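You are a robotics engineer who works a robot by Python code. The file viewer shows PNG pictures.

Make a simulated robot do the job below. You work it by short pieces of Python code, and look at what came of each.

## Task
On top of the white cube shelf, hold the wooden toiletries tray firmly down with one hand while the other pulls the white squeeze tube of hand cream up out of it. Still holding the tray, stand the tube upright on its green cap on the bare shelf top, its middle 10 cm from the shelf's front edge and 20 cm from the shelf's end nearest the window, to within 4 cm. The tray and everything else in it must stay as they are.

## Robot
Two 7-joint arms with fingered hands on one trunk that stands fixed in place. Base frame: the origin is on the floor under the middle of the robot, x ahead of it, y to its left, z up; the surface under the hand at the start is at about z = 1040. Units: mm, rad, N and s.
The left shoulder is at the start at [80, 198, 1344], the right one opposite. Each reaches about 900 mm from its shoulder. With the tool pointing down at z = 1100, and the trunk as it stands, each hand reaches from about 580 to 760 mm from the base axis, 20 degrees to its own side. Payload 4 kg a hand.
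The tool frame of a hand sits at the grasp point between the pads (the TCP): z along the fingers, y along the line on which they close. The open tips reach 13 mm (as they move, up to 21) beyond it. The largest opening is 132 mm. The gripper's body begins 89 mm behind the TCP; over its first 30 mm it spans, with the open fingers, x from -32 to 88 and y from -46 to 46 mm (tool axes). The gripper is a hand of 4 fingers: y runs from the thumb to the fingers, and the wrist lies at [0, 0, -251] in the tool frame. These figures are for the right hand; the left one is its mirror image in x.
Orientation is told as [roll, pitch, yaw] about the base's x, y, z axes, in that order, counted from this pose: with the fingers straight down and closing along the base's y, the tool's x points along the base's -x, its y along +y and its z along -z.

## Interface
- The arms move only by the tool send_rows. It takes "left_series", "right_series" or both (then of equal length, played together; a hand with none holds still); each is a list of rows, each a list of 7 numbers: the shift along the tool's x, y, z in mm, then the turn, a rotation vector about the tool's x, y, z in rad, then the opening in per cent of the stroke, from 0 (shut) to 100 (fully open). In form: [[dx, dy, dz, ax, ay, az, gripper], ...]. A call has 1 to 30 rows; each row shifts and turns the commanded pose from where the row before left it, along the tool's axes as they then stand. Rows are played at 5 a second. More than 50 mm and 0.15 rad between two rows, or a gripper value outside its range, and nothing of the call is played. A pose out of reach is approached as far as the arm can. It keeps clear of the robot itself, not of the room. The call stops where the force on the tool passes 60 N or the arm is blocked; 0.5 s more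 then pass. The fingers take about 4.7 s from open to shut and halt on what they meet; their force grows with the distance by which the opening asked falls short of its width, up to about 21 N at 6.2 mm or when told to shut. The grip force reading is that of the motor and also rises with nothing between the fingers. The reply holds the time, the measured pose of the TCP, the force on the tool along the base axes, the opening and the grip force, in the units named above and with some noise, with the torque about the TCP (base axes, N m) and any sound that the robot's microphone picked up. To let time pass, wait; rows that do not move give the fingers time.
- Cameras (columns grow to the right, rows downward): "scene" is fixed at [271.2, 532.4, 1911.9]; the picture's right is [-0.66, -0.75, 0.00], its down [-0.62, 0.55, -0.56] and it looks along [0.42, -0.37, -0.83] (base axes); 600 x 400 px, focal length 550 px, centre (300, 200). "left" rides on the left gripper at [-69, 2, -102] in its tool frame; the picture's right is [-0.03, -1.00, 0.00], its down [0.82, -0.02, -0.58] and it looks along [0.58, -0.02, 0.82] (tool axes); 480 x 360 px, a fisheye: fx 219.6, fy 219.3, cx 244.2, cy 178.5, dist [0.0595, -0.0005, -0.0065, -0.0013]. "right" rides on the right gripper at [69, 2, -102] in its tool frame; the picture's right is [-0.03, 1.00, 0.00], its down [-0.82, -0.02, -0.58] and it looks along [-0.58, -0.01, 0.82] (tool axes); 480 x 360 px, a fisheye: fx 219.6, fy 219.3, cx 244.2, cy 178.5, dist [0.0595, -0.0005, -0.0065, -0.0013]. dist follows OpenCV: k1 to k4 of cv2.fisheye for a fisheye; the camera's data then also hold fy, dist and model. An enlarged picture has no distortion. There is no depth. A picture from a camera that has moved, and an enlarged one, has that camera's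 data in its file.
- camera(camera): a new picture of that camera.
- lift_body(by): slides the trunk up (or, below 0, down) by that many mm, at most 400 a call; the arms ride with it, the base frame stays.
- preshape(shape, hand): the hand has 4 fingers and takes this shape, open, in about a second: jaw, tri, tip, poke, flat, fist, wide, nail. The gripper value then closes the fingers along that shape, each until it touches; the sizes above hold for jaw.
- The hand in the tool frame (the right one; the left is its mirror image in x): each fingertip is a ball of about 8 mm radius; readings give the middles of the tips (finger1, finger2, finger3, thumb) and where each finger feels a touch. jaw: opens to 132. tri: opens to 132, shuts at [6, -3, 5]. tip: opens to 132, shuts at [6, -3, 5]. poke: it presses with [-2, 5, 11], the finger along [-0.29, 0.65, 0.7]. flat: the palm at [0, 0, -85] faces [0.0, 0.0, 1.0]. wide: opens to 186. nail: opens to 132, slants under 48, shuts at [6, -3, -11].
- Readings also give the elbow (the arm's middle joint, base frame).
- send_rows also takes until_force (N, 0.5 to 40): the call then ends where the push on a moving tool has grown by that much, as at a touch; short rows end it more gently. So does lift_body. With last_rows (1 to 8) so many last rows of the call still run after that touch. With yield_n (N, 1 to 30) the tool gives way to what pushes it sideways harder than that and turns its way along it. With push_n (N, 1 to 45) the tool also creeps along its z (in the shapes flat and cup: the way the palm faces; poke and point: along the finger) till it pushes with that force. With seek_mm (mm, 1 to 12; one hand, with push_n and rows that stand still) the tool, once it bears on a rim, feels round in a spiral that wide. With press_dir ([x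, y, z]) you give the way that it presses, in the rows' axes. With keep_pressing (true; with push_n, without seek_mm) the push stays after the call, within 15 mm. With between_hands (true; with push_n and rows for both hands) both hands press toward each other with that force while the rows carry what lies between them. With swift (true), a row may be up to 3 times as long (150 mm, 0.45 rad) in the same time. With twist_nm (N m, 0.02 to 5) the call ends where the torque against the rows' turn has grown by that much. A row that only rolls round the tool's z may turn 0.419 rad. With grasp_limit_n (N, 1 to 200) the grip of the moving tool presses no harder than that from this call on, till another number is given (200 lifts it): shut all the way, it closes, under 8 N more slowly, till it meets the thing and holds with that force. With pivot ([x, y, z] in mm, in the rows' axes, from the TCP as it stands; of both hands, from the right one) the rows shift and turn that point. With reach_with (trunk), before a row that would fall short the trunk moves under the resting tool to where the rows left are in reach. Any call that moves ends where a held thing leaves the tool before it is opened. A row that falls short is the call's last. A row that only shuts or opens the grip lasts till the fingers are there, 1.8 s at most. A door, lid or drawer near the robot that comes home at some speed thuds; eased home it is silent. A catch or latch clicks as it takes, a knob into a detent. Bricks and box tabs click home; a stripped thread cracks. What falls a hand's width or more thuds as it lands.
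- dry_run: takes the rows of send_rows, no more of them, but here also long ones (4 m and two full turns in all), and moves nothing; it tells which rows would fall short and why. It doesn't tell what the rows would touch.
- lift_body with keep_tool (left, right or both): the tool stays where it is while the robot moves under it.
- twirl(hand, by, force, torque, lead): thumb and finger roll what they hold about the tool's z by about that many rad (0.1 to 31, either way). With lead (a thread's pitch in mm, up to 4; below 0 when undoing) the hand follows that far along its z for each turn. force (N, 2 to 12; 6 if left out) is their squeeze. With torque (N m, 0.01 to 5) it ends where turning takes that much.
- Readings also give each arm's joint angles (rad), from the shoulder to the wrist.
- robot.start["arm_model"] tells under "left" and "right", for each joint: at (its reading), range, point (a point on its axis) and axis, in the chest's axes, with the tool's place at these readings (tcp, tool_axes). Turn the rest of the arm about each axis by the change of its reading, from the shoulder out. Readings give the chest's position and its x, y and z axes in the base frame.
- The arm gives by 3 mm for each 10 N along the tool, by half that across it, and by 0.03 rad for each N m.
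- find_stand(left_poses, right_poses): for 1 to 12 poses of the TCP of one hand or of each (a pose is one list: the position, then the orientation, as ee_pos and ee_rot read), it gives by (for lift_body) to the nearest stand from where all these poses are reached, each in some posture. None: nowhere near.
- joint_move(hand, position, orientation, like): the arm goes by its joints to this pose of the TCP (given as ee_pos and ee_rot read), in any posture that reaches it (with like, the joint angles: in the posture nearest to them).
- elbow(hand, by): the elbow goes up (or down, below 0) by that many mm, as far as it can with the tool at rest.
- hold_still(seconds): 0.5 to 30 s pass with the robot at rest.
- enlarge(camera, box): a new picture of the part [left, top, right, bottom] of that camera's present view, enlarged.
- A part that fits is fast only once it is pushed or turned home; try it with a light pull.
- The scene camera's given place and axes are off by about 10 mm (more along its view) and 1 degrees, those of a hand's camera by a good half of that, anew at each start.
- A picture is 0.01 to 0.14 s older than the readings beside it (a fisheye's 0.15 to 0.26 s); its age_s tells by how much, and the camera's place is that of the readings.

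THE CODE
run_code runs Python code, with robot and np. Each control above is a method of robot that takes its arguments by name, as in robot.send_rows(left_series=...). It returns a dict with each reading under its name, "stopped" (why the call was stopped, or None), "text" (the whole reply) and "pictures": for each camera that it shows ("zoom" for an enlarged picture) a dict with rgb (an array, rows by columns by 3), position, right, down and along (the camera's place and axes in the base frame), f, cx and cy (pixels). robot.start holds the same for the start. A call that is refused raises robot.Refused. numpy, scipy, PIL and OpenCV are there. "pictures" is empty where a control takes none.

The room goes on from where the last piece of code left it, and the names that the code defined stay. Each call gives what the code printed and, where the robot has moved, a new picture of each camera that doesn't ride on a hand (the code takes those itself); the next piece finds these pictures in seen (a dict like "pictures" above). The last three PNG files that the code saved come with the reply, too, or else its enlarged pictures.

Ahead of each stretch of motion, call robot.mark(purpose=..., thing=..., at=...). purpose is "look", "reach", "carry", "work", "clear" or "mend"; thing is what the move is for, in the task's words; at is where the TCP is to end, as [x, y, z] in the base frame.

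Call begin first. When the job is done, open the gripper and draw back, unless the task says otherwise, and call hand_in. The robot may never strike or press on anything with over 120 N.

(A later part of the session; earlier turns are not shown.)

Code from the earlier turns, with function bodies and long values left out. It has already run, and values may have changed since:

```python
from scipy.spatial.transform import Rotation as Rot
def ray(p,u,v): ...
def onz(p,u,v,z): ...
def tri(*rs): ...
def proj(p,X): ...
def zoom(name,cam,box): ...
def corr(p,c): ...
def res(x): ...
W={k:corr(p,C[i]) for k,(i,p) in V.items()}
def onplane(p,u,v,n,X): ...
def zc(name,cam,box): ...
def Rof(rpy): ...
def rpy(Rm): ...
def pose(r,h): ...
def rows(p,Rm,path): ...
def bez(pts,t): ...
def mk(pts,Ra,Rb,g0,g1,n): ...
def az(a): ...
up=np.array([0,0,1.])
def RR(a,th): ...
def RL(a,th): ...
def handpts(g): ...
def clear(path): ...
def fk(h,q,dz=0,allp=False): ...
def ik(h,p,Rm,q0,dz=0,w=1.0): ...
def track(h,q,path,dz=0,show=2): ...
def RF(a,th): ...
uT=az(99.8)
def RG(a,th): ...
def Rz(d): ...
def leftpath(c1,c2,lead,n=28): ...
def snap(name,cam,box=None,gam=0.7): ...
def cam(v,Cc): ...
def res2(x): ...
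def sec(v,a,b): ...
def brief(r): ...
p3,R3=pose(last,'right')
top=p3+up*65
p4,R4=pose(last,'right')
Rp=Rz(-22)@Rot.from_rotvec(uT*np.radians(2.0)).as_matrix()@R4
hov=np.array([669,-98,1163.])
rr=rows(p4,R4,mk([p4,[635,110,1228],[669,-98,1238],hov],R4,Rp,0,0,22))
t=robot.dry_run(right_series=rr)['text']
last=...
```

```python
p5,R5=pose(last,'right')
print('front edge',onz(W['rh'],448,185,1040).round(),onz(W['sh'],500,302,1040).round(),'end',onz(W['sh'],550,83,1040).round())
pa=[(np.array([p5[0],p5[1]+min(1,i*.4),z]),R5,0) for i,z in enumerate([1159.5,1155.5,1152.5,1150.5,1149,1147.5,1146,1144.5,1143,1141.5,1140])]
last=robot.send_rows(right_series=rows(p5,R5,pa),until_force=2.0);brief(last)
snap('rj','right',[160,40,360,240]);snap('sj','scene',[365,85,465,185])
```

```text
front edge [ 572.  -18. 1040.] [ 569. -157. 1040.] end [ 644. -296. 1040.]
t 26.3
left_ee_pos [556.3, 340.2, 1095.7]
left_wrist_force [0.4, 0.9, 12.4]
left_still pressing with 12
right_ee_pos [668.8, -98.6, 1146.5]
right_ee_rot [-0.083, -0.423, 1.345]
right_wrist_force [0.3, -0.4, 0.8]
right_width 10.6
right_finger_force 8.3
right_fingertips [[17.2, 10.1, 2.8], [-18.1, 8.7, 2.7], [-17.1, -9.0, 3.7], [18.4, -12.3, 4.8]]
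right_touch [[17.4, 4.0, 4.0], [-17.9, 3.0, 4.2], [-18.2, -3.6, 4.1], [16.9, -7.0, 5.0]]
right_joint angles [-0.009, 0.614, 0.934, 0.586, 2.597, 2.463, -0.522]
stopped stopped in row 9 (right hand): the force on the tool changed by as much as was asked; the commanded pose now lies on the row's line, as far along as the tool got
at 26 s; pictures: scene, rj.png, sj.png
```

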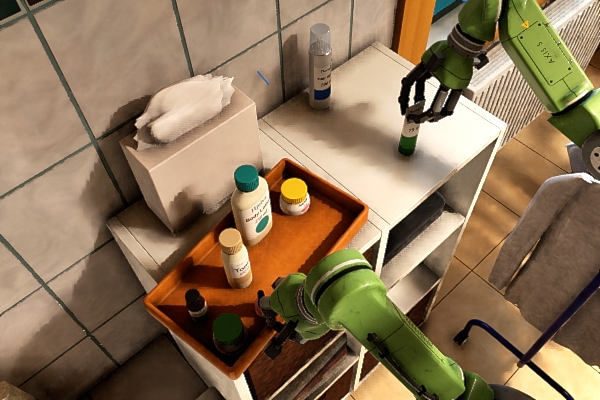

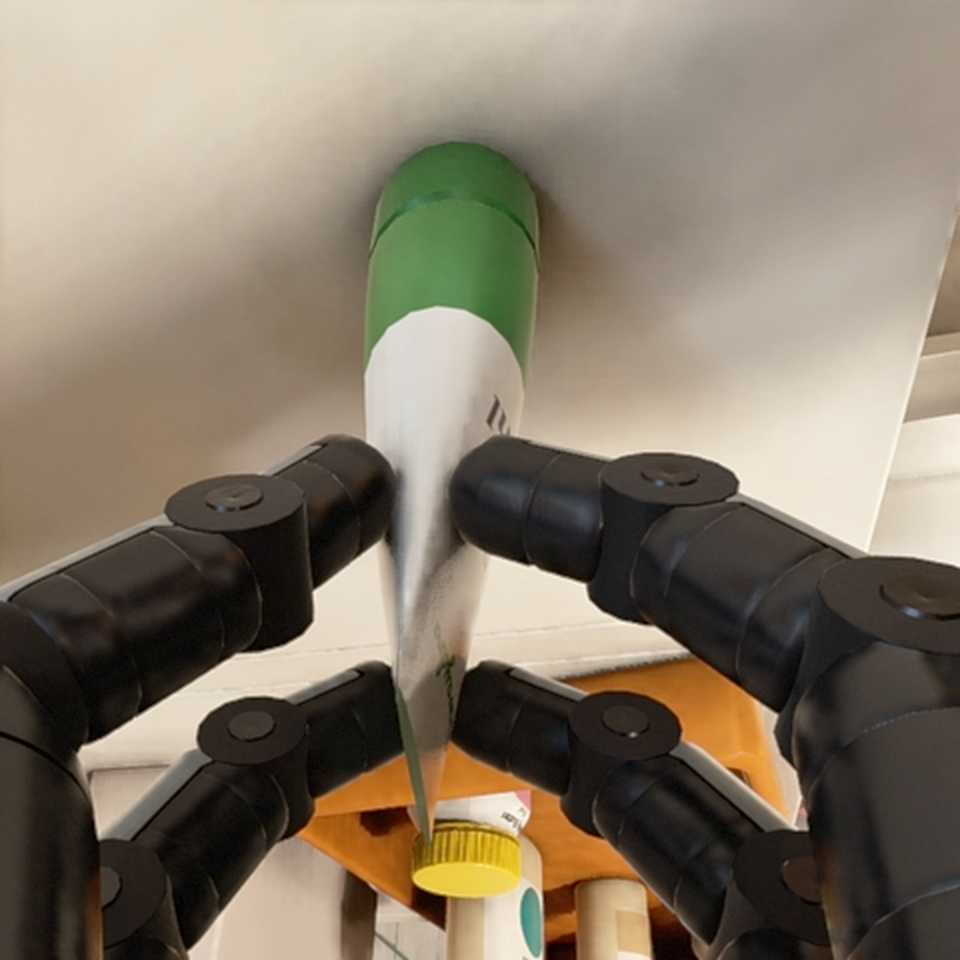

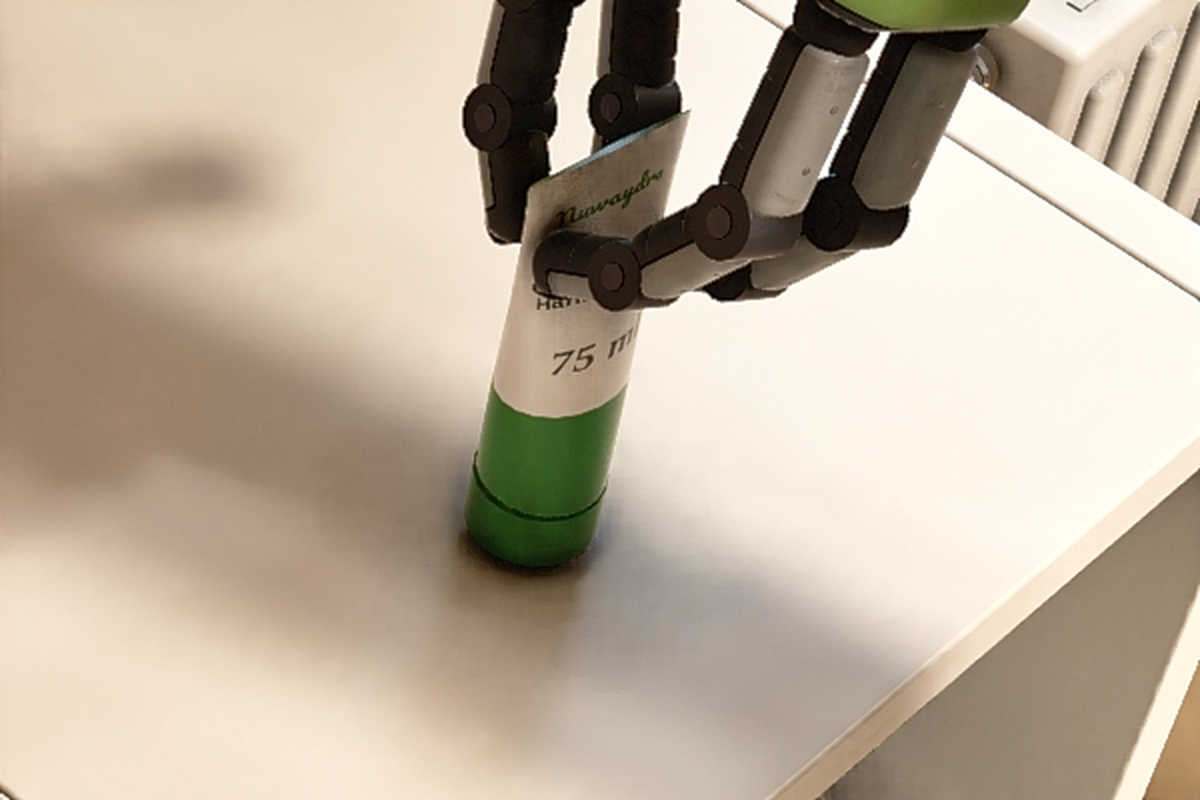

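```python
p6,R6=pose(last,'right');u2=Rz(-22)@uT
end=p6-u2*55+up*110+np.array([-25,0,0])
robot.mark(purpose='clear',thing='white squeeze tube of hand cream',at=[float(v) for v in end])
pa=[(p6,R6,g) for g in(8,12,16,20,24,28,32)]+mk([p6,p6-u2*20+up*65,end],R6,R6,32,100,16)
last=robot.send_rows(right_series=rows(p6,R6,pa));brief(last)
snap('sk','scene',[365,85,465,185]);snap('rk','right')
```

```text
t 32.6
left_ee_pos [556.3, 340.1, 1095.7]
left_wrist_force [0.4, 1.5, 11.0]
left_still pressing with 12
right_ee_pos [632.3, -151.2, 1257.4]
right_ee_rot [-0.083, -0.423, 1.345]
right_wrist_force [0.2, -0.6, 0.5]
right_width 132.2
right_finger_force 0.1
right_fingertips [[18.1, 74.4, 5.9], [-17.3, 74.4, 4.8], [-18.5, -73.8, 4.7], [18.0, -73.6, 5.2]]
right_joint angles [0.096, 0.71, 1.29, 0.244, 2.356, 2.805, -0.841]
stopped None
at 33 s; pictures: scene, sk.png, rk.png
```

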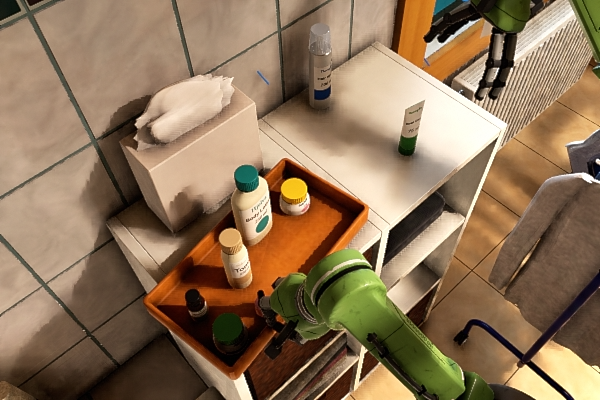

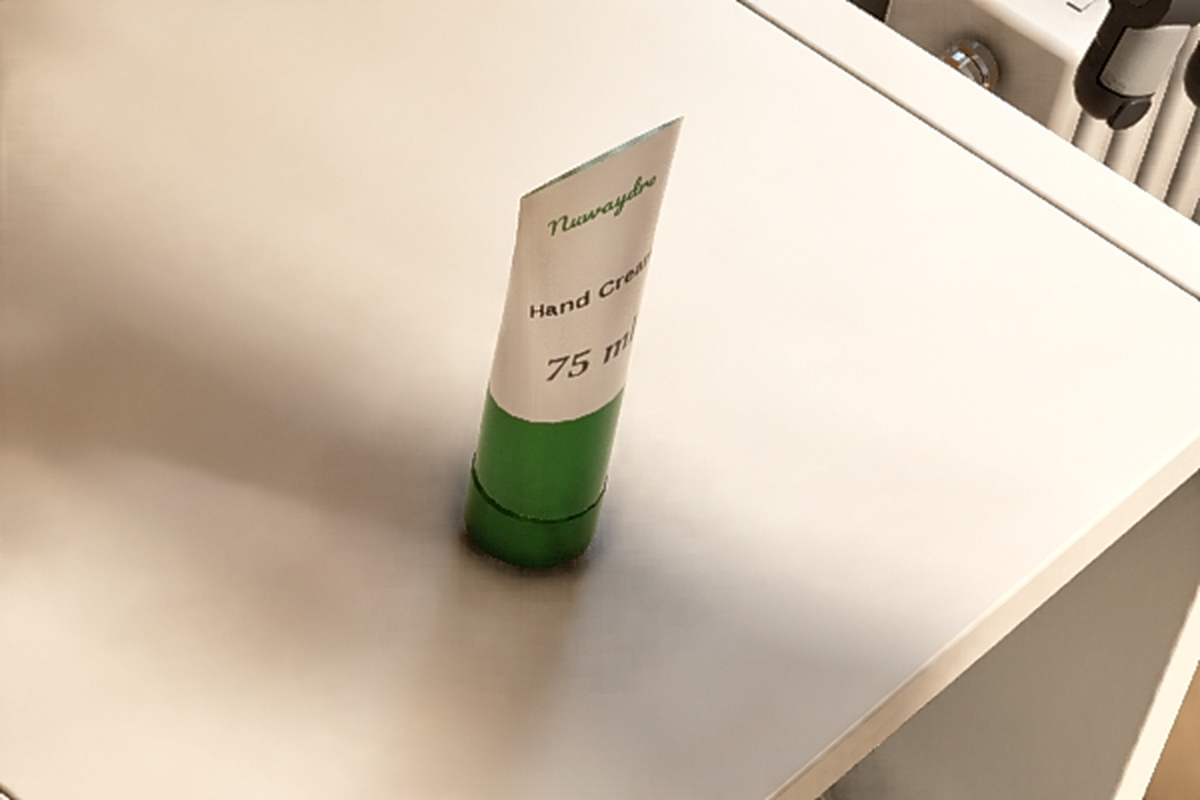

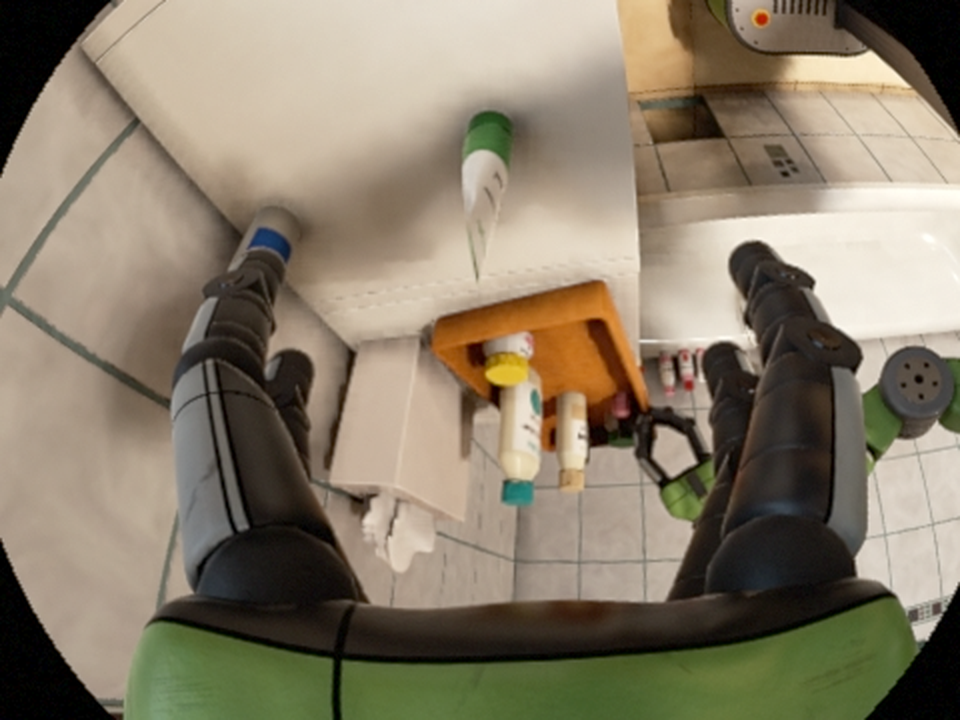

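```python
b=onz(W['sk'],532/2,523/2,1040);fe=onz(W['sk'],500,302,1040);en=onz(W['sk'],550,83,1040)
tp=tri(ray(W['sk'],521/2,198/2),ray(W['rk'],239,140.5))
print('base',b.round(),'from front',round(b[0]-fe[0]),'from end',round(b[1]-en[1]),'crimp mid',onz(W['sk'],301,79,1172).round(),tp)
p7,R7=pose(last,'left');end=np.array([515,333,1195.])
pa=mk([p7,p7+[-3,0,50],end],R7,R7,0,0,22)
pa=[(p,Q,float(np.clip((i-6)*100/15,0,100))) for i,(p,Q,g) in enumerate(pa)]
print(clear(pa));rl=rows(p7,R7,pa);t=robot.dry_run(left_series=rl)['text'];print(t.split('\n')[0])
if t.startswith('every') and abs(b[0]-fe[0]-100)<20 and abs(b[1]-en[1]-200)<20:
    robot.mark(purpose='clear',thing='wooden toiletries tray',at=[float(v) for v in end])
    last=robot.send_rows(left_series=rl);print(last['text'])
    snap('sz','scene',[130,140,400,390],1.0);snap('lz','left')
```

```text
base [ 667.  -92. 1040.] from front 98 from end 203 crimp mid [ 668.  -92. 1172.] (array([ 675. ,  -72.2, 1167.8]), [0.0, 0.0])
{'tube': 46, 'toner': 67, 'lotion': 130, 'lotb': 121, 'pinkcap': 17, 'pink': 16, 'jar': 28, 'dark': 94, 'yel': 182}
every row is in reach
t: 38.7
left_ee_pos: [514.8, 333.1, 1187.8]
left_ee_rot: [-0.439, 0.002, 1.742]
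left_wrist_force: [-0.2, -0.1, 0.3]
left_moment: [0.0, -0.02, -0.01]
left_width: 131.5
left_finger_force: 0.0
left_shape: jaw
left_fingertips: [[-17.5, 74.1, 5.5], [17.4, 73.7, 4.5], [18.3, -73.1, 5.8], [-19.2, -73.3, 6.3]]
left_joint angles: [0.347, -0.248, 1.676, 1.049, 2.0, 2.787, -1.347]
left_elbow: [203.3, 240.8, 1199.8]
right_ee_pos: [632.4, -150.0, 1257.1]
right_ee_rot: [-0.084, -0.422, 1.343]
right_wrist_force: [0.0, -1.0, 0.5]
right_moment: [-0.02, 0.01, -0.03]
right_width: 132.2
right_finger_force: 0.1
right_shape: jaw
right_fingertips: [[18.1, 74.4, 5.9], [-17.3, 74.4, 4.8], [-18.5, -73.8, 4.7], [18.0, -73.6, 5.2]]
right_joint angles: [0.096, 0.709, 1.293, 0.243, 2.356, 2.806, -0.841]
right_elbow: [323.1, -219.6, 1325.5]
left joints allow a turn about the tool's z of: [1.571, -4.363]
trunk travel left (down, up): [-758.0, 82.0]
chest position: [3.4, -0.0, 1349.4]
chest axes: [[1.0, 0.0, -0.0027], [0.0, 1.0, -0.0002], [0.0027, 0.0002, 1.0]]
at 39 s; pictures: scene, sz.png, lz.png
```

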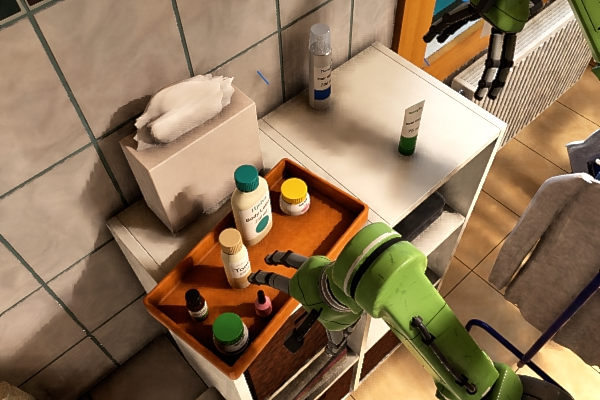

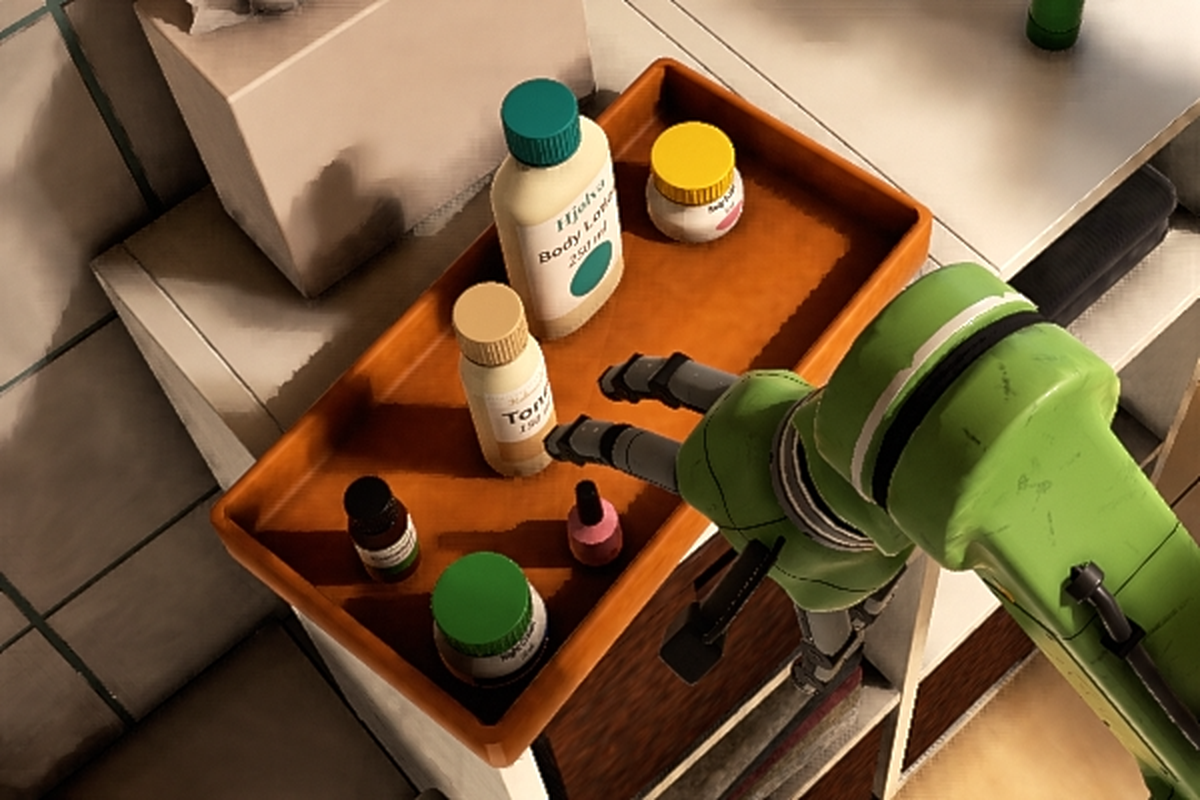

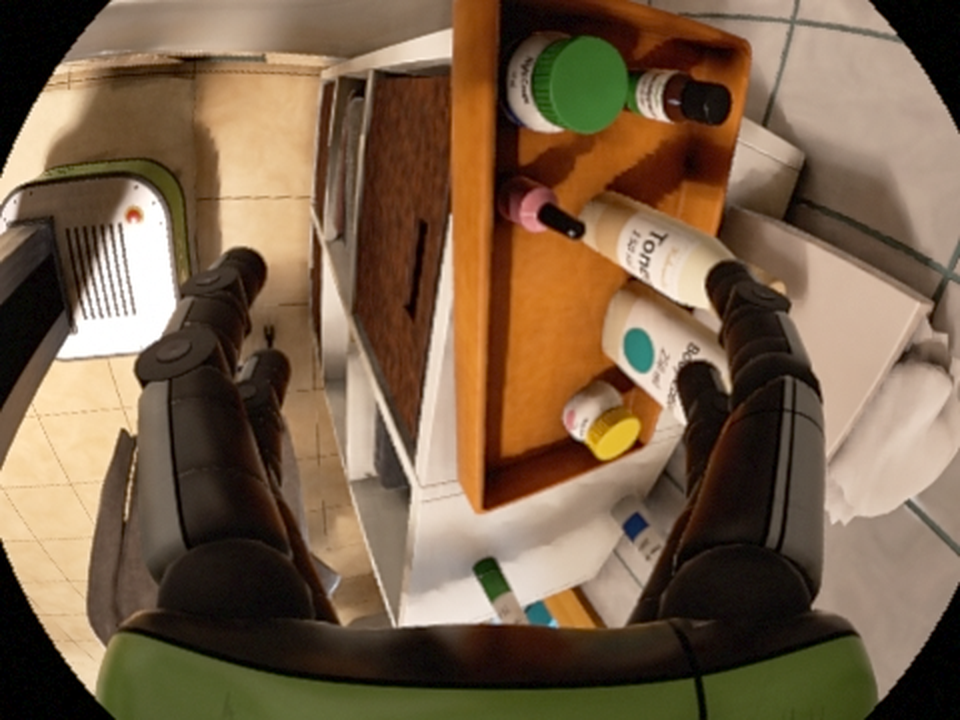

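Request:
hand_in()

```text
Handed in.
```

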